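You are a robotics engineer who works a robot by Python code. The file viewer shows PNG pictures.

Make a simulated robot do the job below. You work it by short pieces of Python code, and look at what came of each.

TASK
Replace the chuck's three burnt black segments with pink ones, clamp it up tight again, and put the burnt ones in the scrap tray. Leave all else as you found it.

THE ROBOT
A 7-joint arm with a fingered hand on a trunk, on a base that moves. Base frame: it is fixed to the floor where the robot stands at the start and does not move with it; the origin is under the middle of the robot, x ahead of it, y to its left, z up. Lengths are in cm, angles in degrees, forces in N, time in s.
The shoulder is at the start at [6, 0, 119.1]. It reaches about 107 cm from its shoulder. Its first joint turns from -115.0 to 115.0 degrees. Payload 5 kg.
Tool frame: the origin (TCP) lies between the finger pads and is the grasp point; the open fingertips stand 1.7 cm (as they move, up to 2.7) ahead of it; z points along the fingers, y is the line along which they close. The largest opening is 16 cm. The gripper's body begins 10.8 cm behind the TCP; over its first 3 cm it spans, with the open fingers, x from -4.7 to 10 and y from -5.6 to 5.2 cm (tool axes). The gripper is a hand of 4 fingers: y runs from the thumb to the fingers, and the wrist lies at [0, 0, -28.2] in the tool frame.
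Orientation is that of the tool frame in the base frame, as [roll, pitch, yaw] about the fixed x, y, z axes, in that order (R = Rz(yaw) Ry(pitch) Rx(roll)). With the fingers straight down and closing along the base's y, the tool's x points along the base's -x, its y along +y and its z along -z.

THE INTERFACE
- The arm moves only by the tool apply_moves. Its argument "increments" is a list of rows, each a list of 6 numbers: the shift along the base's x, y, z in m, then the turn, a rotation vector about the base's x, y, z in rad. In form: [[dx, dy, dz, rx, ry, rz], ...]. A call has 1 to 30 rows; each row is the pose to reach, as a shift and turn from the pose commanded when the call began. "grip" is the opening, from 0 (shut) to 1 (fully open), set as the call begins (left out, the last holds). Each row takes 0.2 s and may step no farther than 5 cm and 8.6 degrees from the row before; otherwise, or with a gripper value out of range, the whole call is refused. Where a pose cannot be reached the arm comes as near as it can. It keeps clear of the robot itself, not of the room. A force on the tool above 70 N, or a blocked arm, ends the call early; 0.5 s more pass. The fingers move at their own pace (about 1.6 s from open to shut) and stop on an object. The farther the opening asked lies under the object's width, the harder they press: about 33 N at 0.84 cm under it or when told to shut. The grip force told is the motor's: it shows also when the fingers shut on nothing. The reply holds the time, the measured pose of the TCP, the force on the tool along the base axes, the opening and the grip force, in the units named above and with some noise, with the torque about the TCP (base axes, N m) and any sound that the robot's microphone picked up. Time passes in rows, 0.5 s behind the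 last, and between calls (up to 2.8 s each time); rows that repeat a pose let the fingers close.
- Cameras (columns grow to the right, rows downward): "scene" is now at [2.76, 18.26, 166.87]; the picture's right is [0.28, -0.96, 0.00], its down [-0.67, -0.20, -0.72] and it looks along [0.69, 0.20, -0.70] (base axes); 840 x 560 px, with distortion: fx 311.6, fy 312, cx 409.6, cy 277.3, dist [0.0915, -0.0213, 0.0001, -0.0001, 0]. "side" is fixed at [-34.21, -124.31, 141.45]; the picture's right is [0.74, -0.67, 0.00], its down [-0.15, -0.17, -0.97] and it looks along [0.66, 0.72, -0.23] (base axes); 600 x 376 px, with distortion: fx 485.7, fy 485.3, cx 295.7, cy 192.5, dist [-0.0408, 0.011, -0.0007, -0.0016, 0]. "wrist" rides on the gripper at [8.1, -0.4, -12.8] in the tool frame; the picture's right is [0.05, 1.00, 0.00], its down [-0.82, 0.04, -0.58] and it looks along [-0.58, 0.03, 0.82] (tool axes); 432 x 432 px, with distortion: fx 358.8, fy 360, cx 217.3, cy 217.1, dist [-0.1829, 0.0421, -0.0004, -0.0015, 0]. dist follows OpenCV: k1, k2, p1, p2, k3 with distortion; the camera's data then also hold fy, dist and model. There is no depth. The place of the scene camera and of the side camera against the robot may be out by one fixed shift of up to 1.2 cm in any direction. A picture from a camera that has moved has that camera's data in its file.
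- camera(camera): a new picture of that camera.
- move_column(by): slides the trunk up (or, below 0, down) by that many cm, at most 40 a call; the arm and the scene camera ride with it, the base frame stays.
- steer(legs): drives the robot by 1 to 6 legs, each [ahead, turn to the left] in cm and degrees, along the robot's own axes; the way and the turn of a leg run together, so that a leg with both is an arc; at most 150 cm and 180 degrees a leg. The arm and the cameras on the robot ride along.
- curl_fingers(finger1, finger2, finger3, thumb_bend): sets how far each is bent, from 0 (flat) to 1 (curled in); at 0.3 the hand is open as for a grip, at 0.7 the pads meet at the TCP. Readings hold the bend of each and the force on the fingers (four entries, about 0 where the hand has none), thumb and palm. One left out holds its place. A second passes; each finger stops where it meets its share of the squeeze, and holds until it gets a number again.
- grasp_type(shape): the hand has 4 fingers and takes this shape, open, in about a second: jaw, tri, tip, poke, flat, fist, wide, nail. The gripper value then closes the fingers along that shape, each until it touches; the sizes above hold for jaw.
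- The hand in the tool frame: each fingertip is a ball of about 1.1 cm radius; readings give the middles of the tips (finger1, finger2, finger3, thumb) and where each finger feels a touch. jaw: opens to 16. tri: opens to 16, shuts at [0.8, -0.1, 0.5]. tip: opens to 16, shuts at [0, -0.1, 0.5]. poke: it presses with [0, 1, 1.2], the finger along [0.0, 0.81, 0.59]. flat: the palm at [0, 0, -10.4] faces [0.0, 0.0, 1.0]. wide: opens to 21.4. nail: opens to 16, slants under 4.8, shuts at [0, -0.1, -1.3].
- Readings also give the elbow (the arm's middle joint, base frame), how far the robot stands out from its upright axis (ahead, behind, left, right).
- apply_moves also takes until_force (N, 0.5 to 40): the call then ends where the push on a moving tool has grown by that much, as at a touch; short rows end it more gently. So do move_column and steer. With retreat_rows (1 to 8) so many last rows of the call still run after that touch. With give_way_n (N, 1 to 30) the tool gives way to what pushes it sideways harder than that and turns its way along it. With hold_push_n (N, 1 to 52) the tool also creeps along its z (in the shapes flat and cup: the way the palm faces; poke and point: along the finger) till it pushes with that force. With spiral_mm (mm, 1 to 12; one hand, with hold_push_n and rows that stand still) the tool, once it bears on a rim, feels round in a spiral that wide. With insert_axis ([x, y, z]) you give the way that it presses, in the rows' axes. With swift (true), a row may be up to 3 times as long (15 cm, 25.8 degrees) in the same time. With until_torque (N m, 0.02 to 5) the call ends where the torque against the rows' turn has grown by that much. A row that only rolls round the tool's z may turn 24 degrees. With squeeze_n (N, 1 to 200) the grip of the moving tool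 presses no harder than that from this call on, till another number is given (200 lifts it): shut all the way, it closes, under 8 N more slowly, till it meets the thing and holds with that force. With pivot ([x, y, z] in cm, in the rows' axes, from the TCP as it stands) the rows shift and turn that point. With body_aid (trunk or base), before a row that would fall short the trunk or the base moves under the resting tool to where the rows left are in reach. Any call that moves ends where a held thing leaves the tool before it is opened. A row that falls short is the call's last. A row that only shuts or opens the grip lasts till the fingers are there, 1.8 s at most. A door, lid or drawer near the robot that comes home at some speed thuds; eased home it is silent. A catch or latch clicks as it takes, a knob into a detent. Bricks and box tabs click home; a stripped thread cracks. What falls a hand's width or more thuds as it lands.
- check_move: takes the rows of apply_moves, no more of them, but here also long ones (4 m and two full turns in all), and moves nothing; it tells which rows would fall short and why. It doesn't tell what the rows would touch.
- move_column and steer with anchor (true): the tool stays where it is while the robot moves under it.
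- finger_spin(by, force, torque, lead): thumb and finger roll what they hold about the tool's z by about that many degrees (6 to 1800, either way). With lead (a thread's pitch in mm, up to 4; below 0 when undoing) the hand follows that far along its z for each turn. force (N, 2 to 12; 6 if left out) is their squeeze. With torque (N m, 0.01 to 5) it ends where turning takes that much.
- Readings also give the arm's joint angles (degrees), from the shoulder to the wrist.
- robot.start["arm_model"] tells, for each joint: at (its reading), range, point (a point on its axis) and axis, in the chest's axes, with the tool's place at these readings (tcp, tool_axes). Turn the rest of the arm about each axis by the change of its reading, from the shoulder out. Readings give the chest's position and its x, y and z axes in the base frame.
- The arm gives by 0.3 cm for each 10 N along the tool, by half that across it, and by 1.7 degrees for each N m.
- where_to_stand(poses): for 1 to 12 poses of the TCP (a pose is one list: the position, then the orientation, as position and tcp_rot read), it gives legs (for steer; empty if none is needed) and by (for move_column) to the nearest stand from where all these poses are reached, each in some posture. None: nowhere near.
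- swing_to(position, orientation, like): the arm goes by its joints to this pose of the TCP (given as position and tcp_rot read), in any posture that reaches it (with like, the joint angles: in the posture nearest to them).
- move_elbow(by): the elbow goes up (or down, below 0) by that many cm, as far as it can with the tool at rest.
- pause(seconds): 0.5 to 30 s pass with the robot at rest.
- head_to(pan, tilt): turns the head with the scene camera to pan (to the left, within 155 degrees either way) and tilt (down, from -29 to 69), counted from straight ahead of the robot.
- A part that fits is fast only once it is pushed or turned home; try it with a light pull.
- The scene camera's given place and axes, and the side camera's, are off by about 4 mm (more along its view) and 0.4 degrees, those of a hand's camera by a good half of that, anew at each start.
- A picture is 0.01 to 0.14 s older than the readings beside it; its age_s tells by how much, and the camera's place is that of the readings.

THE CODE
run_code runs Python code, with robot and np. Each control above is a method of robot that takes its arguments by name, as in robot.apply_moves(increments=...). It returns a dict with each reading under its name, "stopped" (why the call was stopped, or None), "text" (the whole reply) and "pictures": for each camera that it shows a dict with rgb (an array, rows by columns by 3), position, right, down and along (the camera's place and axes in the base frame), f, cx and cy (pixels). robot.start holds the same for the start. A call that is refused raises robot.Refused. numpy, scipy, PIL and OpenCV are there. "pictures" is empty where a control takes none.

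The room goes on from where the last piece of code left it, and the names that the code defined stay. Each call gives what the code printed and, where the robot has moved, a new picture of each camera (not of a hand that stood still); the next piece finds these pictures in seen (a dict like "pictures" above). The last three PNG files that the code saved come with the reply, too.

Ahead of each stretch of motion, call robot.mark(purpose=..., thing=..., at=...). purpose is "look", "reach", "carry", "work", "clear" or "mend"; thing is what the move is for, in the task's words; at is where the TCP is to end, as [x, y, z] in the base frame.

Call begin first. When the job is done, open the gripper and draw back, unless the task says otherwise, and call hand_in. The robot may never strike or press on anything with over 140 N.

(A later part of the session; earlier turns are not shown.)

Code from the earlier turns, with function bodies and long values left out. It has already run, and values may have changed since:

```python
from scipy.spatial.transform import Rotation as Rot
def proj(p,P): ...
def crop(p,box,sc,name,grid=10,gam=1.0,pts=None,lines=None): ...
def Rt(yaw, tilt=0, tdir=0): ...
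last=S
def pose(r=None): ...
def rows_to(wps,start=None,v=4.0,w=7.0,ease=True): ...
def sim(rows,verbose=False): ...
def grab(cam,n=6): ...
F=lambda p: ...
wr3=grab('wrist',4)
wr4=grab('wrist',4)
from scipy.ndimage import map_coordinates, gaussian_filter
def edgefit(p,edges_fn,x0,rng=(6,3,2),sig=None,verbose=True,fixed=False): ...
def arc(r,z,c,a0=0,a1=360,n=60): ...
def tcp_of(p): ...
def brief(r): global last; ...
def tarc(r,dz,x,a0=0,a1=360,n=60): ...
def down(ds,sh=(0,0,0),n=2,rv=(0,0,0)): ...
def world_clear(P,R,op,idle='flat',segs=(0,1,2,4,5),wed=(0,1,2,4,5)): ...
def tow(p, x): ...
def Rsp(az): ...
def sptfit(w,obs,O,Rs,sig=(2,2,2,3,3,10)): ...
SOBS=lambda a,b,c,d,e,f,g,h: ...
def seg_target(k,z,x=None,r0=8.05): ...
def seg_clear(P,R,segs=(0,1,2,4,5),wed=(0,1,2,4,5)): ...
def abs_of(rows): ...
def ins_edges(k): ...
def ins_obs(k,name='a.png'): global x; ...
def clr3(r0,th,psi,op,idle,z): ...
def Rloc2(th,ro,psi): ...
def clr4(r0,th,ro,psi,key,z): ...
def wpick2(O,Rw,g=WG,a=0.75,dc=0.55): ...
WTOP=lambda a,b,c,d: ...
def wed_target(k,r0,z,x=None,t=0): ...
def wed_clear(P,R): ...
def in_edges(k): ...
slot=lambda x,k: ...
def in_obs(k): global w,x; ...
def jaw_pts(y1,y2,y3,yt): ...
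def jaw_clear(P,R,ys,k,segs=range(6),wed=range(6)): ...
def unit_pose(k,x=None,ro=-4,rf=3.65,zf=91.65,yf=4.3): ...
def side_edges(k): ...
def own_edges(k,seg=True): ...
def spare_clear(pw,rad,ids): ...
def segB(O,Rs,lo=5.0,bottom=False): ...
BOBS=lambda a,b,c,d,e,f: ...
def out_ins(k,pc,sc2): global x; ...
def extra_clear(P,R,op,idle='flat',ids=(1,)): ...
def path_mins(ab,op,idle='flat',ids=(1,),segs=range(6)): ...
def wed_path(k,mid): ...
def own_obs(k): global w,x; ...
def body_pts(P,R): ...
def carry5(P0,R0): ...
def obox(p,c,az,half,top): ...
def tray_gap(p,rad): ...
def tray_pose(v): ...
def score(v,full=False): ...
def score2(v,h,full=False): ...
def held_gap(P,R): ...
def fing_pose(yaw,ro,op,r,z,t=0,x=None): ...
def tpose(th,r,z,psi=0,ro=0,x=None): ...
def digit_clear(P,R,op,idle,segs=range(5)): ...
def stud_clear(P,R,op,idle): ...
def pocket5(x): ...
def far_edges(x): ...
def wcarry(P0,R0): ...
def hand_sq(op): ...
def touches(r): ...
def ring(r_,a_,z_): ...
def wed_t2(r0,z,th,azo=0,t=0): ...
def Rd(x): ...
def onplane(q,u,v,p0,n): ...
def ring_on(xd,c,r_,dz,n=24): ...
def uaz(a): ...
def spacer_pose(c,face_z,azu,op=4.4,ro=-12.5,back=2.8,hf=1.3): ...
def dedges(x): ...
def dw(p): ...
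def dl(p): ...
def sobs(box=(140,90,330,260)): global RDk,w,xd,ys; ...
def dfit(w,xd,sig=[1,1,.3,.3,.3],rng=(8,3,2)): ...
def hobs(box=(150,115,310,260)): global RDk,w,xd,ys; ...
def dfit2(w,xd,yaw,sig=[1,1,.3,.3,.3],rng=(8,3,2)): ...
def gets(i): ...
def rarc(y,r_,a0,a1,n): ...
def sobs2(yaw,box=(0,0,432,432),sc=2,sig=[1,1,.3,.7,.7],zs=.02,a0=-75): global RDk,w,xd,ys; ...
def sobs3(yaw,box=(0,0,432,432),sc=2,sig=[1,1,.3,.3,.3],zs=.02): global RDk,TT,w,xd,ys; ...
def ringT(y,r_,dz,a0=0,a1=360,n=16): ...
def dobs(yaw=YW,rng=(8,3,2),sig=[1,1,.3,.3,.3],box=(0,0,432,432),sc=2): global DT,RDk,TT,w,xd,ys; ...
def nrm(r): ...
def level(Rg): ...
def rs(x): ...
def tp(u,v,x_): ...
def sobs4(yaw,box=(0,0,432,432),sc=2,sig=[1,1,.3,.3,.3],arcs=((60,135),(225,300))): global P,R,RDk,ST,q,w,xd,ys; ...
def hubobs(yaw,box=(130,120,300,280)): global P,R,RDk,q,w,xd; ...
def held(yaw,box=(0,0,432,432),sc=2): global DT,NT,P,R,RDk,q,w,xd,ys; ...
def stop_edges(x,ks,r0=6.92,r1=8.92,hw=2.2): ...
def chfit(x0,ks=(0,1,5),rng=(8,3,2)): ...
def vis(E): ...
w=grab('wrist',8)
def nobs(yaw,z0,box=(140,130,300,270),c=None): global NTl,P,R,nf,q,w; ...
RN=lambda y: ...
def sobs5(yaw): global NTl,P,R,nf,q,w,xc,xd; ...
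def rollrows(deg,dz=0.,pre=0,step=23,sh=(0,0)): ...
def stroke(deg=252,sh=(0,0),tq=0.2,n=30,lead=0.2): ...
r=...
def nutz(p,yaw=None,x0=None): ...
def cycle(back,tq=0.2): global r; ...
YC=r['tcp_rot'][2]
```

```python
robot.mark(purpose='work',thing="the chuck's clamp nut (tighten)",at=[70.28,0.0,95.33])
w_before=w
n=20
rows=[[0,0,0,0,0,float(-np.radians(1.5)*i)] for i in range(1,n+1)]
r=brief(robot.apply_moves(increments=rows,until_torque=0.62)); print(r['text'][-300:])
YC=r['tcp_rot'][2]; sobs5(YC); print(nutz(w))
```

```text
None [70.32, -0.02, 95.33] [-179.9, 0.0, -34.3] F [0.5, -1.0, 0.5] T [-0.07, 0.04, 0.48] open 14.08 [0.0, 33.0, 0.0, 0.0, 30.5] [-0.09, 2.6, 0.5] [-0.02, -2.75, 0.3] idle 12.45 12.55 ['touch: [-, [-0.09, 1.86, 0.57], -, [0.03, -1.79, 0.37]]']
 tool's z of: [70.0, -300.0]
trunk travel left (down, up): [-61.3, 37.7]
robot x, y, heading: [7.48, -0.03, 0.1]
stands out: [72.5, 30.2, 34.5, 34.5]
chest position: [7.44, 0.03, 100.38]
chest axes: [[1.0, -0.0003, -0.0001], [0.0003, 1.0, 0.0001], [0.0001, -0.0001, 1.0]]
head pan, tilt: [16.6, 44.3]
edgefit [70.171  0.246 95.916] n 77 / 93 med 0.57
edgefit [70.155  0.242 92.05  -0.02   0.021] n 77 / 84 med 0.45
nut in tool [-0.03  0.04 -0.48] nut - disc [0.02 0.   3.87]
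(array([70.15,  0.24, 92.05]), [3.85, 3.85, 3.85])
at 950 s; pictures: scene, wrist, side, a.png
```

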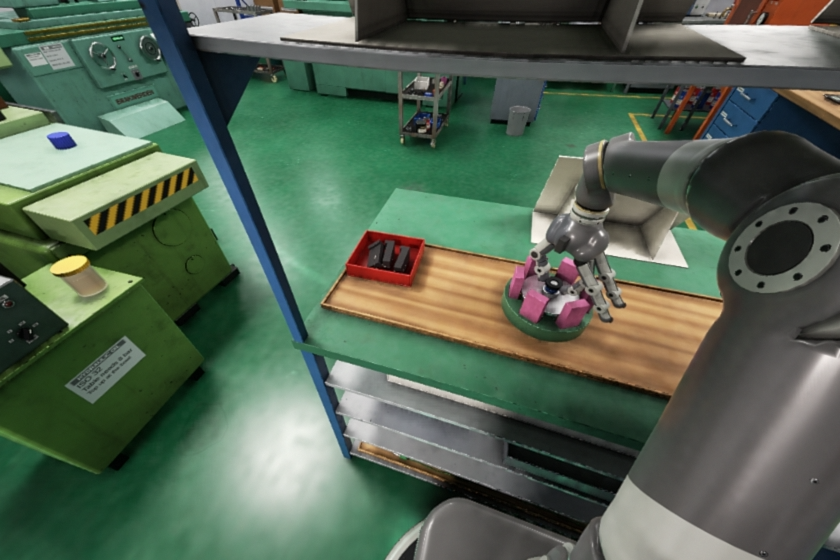

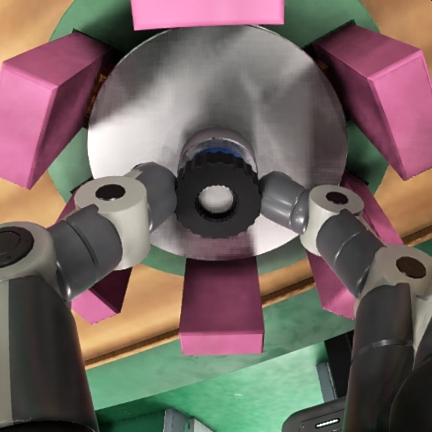

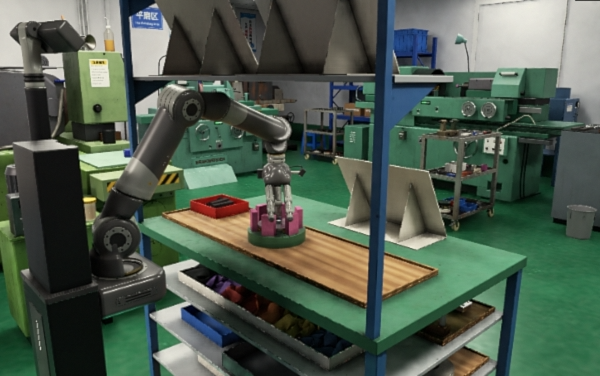

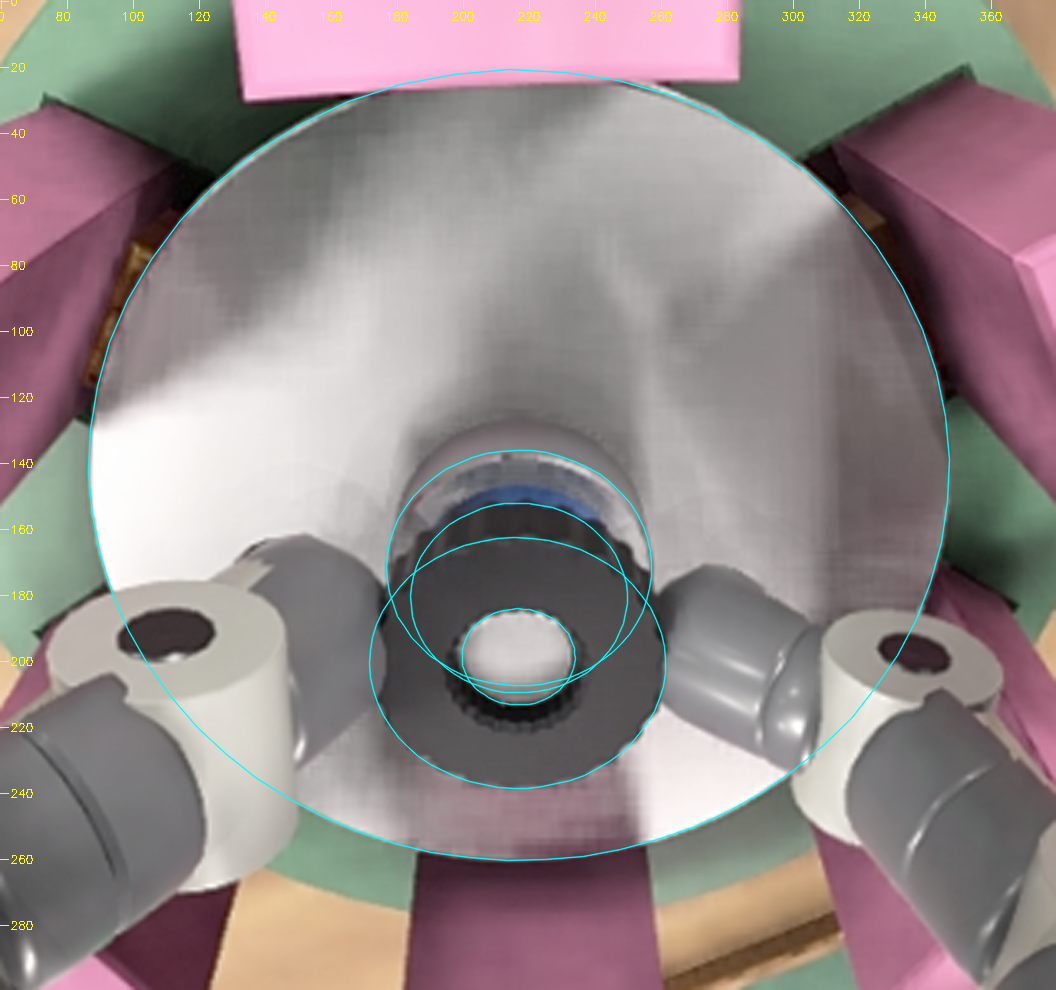

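```python
def knurl(p):
    P_,R_=tcp_of(p); yaw=Rot.from_matrix(R_).as_euler('xyz',degrees=True)[2]; qq=F(p)
    c=edgefit(p,lambda y:[arc(1.85,y[2],y,yaw+115,yaw+245,36),arc(1.85,y[2],y,yaw-60,yaw+60,30),arc(0.9,y[2],y,0,360,30)],P_+R_@[0,0.02,-0.42],rng=(4,2,2),sig=[1,1,.01],verbose=False)
    a=np.linspace(yaw+125,yaw+235,221); img=p['rgb'].astype(float).mean(2); prof=0
    for r_ in (1.82,1.86,1.9):
        uv=proj(qq,np.c_[c[0]+r_*np.cos(np.radians(a)),c[1]+r_*np.sin(np.radians(a)),np.full(len(a),c[2])])
        prof=prof+np.log(map_coordinates(img,[uv[:,1],uv[:,0]],order=1))
    prof=prof-gaussian_filter(prof,14); prof*=np.hanning(len(a))
    amp={N:np.sum(prof*np.exp(1j*N*np.radians(a))) for N in range(16,33)}
    N=max(amp,key=lambda k:abs(amp[k])); return N,round(float(np.degrees(np.angle(amp[24]))/24%15),1),round(yaw,1)
print(knurl(w_before),knurl(w))
rows=[[0,0,0,0,0,float(-np.radians(1.0)*i)] for i in range(1,9)]
r=brief(robot.apply_moves(increments=rows+[rows[-1]]))
w2=grab('wrist',6); print(knurl(w2))
```

```text
(23, 8.5, np.float64(-5.4)) (24, 2.9, np.float64(-34.3))
None [70.45, -0.16, 95.35] [-179.9, -0.3, -42.2] F [5.1, -3.3, -0.2] T [-0.05, -0.01, 0.47] open 14.09 [0.0, 31.9, 0.1, 0.0, 29.7] [-0.07, 2.56, 0.46] [-0.02, -2.75, 0.3] idle 12.45 12.55 ['touch: [-, [-0.04, 1.81, 0.53], -, [-0.14, -1.85, 0.29]]']
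(22, 0.9, np.float64(-42.4))
at 952 s; pictures: scene, wrist, side
```

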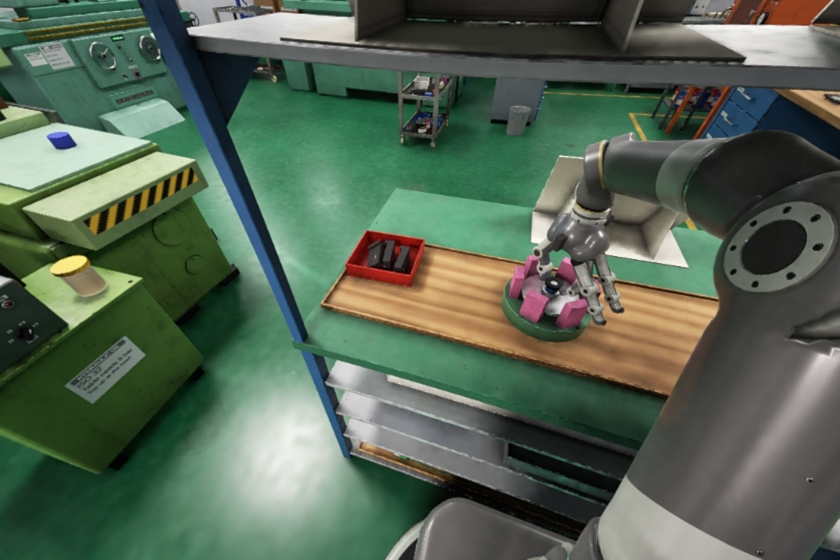

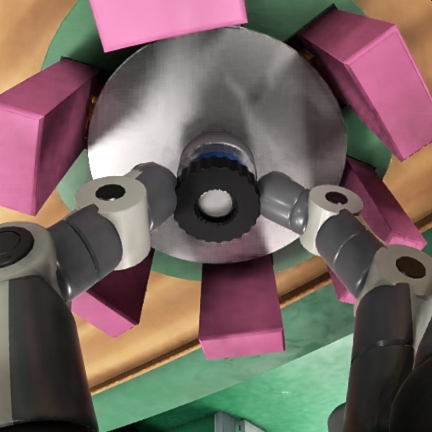

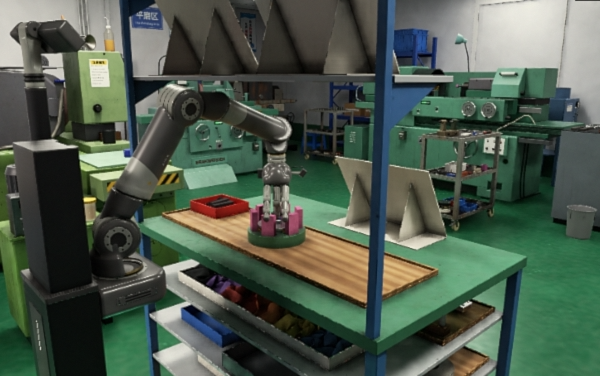

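```python
P0,R0=pose(); Pend=np.array([55.0,-14.0,100.5])
robot.mark(purpose='clear',thing="the chuck's clamp nut",at=[float(a) for a in Pend])
r=brief(robot.apply_moves(increments=down([0,0,-0.3,-1.0,-2.0,-3.1,-4.0,-4.5],(-0.12,0.14,0),2),grip=0.36,squeeze_n=200))
w=grab('wrist',8); q=F(w); P,R=tcp_of(w); YC=r['tcp_rot'][2]
print(nutz(w))
xd=edgefit(w,lambda x:[tarc(6.6,0,x,YC+20,YC+110,30),tarc(6.6,0,x,YC+160,YC+200,14),tarc(6.6,0,x,YC+250,YC+340,30),tarc(1.9,1.3,x,YC-50,YC+50,14)],[70.15,0.2,91.9,0,0],rng=(6,3,2),sig=[1,1,1,2,2])
crop(w,(0,0,432,330),2.6,'a.png',grid=0,gam=.75)
P0,R0=pose()
rows=rows_to([(P0+[-3,-2.5,0.5],Rt(-35)),(Pend,Rt(0))],v=2.6,w=6); sim(rows)
print([float(world_clear(a[0],a[1],5.8,'flat',segs=range(6))['seg']) for a in abs_of(rows)])
```

```text
None [70.16, 0.27, 99.89] [-179.7, -0.2, -43.1] F [0.0, -0.3, 0.6] T [-0.01, 0.0, 0.03] open 5.68 [0.0, 0.0, 0.0, 0.0, 0.0] [0.03, 3.89, 0.7] [-0.01, -4.28, 0.38] idle 12.19 12.5 []
(array([70.22,  0.29, 91.95]), [3.95, 3.95, 3.95])
edgefit [70.238  0.299 91.938 -0.377  0.701] n 79 / 84 med 0.25
n 11 end q [ 40.   3.  22. 108. -25.  82.  49.] max err 0.0 min shelf gap 2.9
[2.34, 1.68, 1.77, 2.26, 2.14, 1.87, 2.23, 3.82, 5.93, 7.65, 8.48]
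at 955 s; pictures: scene, wrist, side, a.png
```

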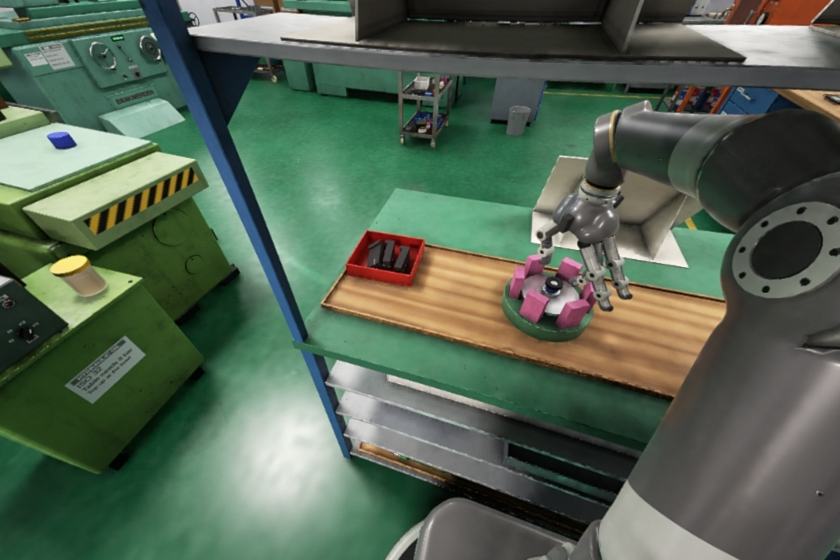

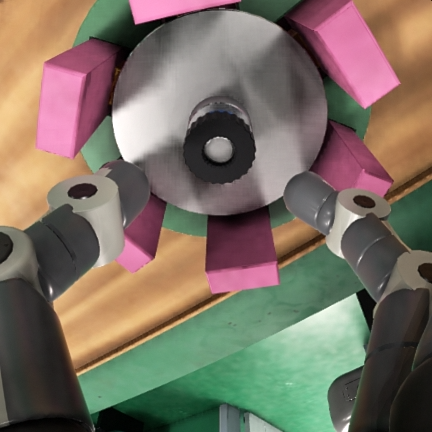

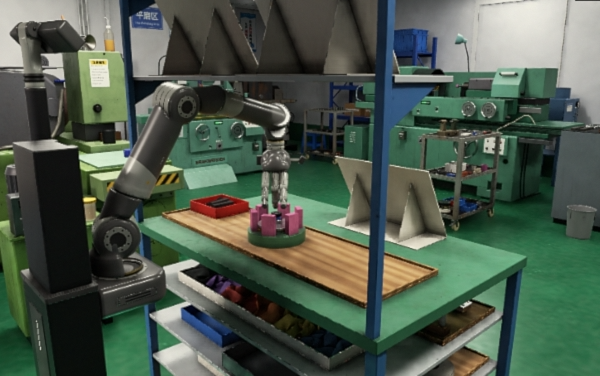

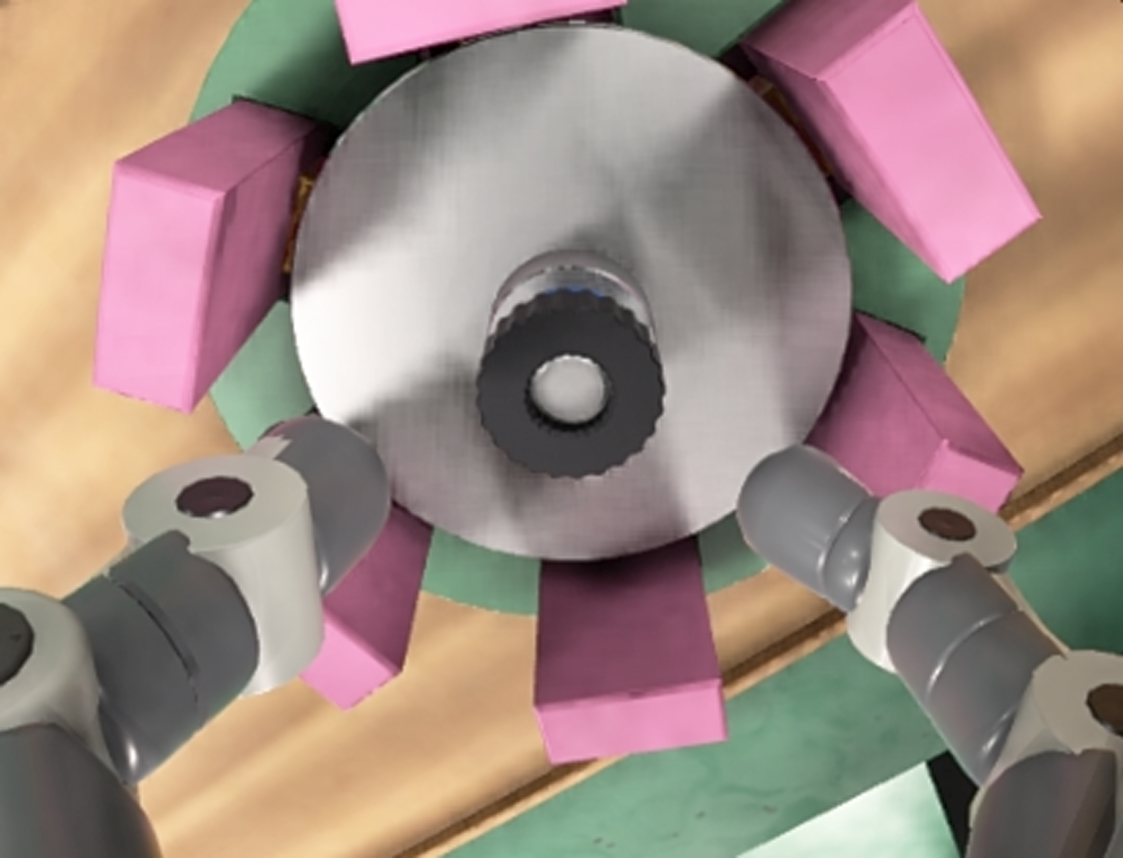

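```python
print(len(rows)); print(np.round(np.array(rows),3))
robot.mark(purpose="clear", thing="chuck", at=[55,-14,100.5])
r=brief(robot.apply_moves(increments=rows))
```

```text
11
[[-0.006 -0.005  0.001 -0.     0.001  0.028]
 [-0.019 -0.016  0.003 -0.001  0.004  0.09 ]
 [-0.036 -0.031  0.005 -0.002  0.006  0.171]
 [-0.052 -0.047  0.005 -0.002  0.006  0.253]
 [-0.069 -0.062  0.005 -0.002  0.006  0.335]
 [-0.085 -0.078  0.005 -0.003  0.006  0.417]
 [-0.101 -0.094  0.006 -0.003  0.006  0.499]
 [-0.117 -0.11   0.006 -0.003  0.006  0.58 ]
 [-0.134 -0.125  0.006 -0.003  0.005  0.662]
 [-0.146 -0.137  0.006 -0.004  0.005  0.724]
 [-0.152 -0.143  0.006 -0.004  0.005  0.752]]
None [54.91, -13.99, 100.54] [-179.9, 0.3, 0.0] F [-0.3, -0.2, 0.3] T [-0.02, -0.03, 0.02] open 5.68 [0.0, 0.1, 0.0, 0.0, 0.1] [0.03, 3.89, 0.7] [-0.01, -4.28, 0.38] idle 12.19 12.5 []
at 958 s; pictures: scene, wrist, side
```

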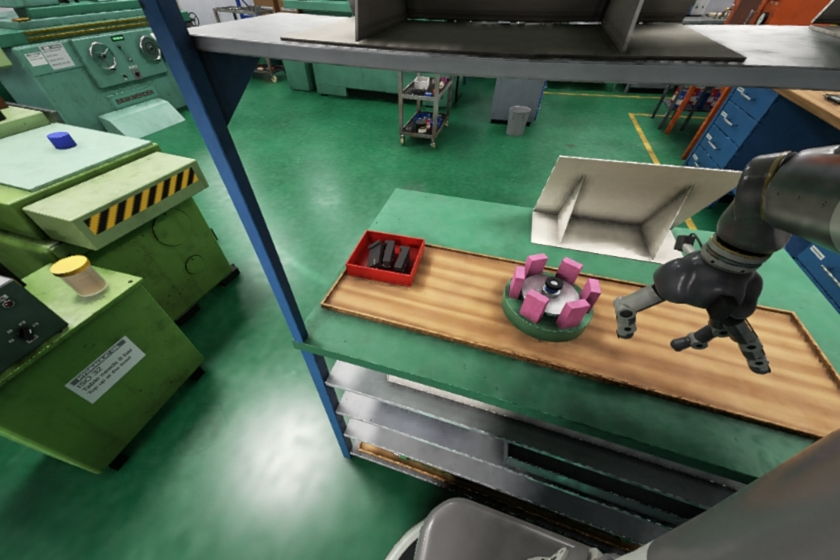

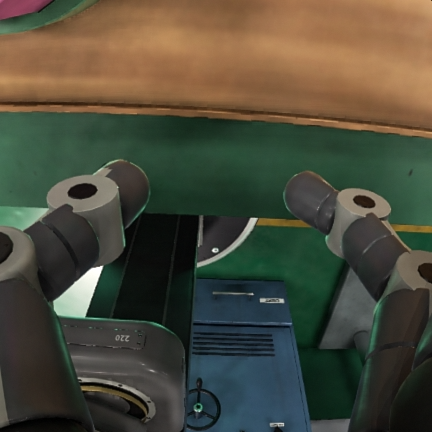

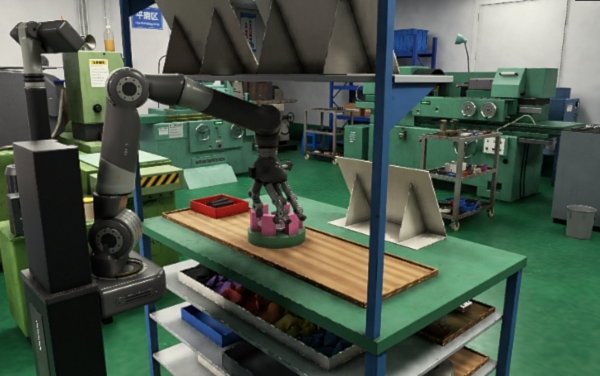

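```python
from PIL import Image
im=Image.fromarray(np.asarray(seen['scene']['rgb']).astype('uint8'))
im.crop((490,240,620,350)).resize((1040,880),Image.LANCZOS).save('final_chuck.png')
im.crop((335,215,440,295)).resize((945,720),Image.LANCZOS).save('final_tray.png')
```

```text
at 958 s; pictures: final_chuck.png, final_tray.png
```

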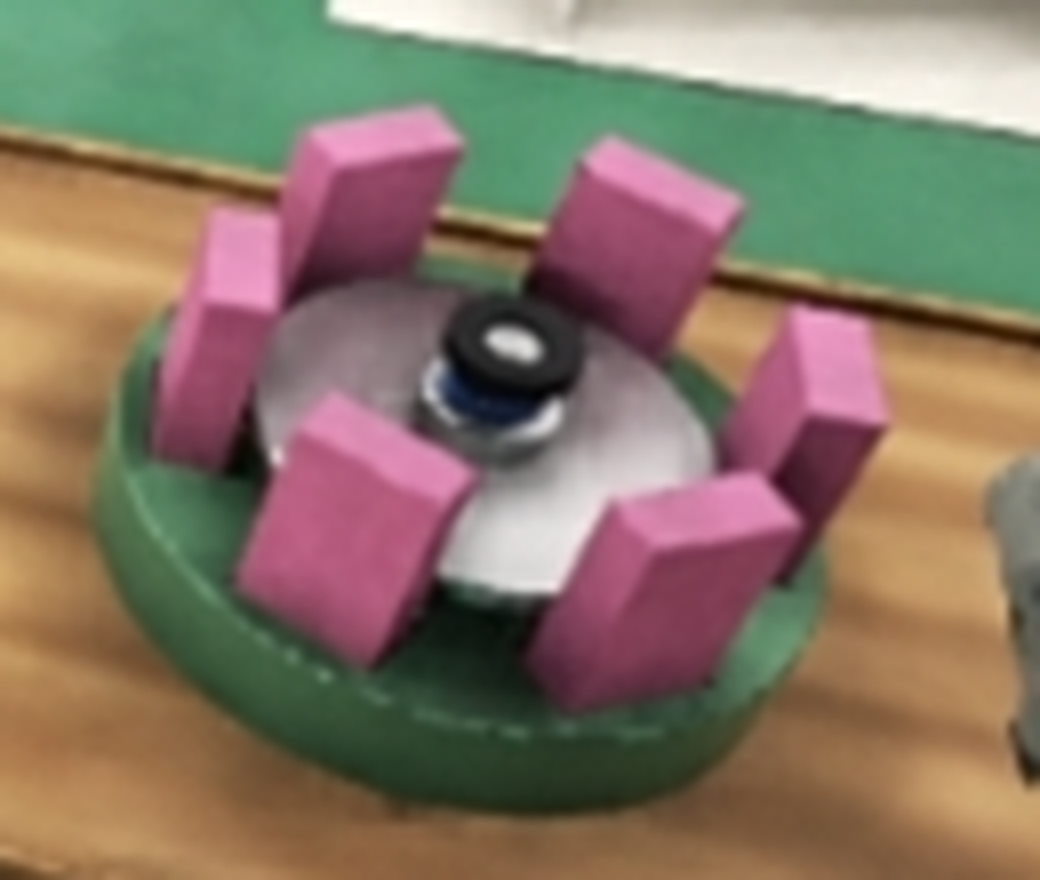

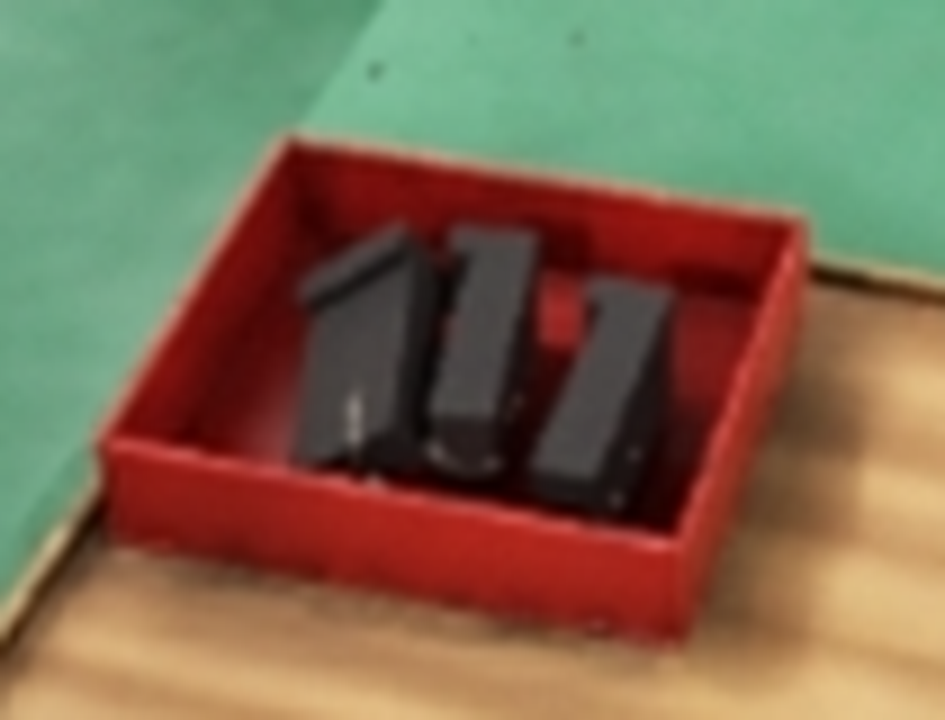

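Request:
hand_in()

```text
Handed in.
```

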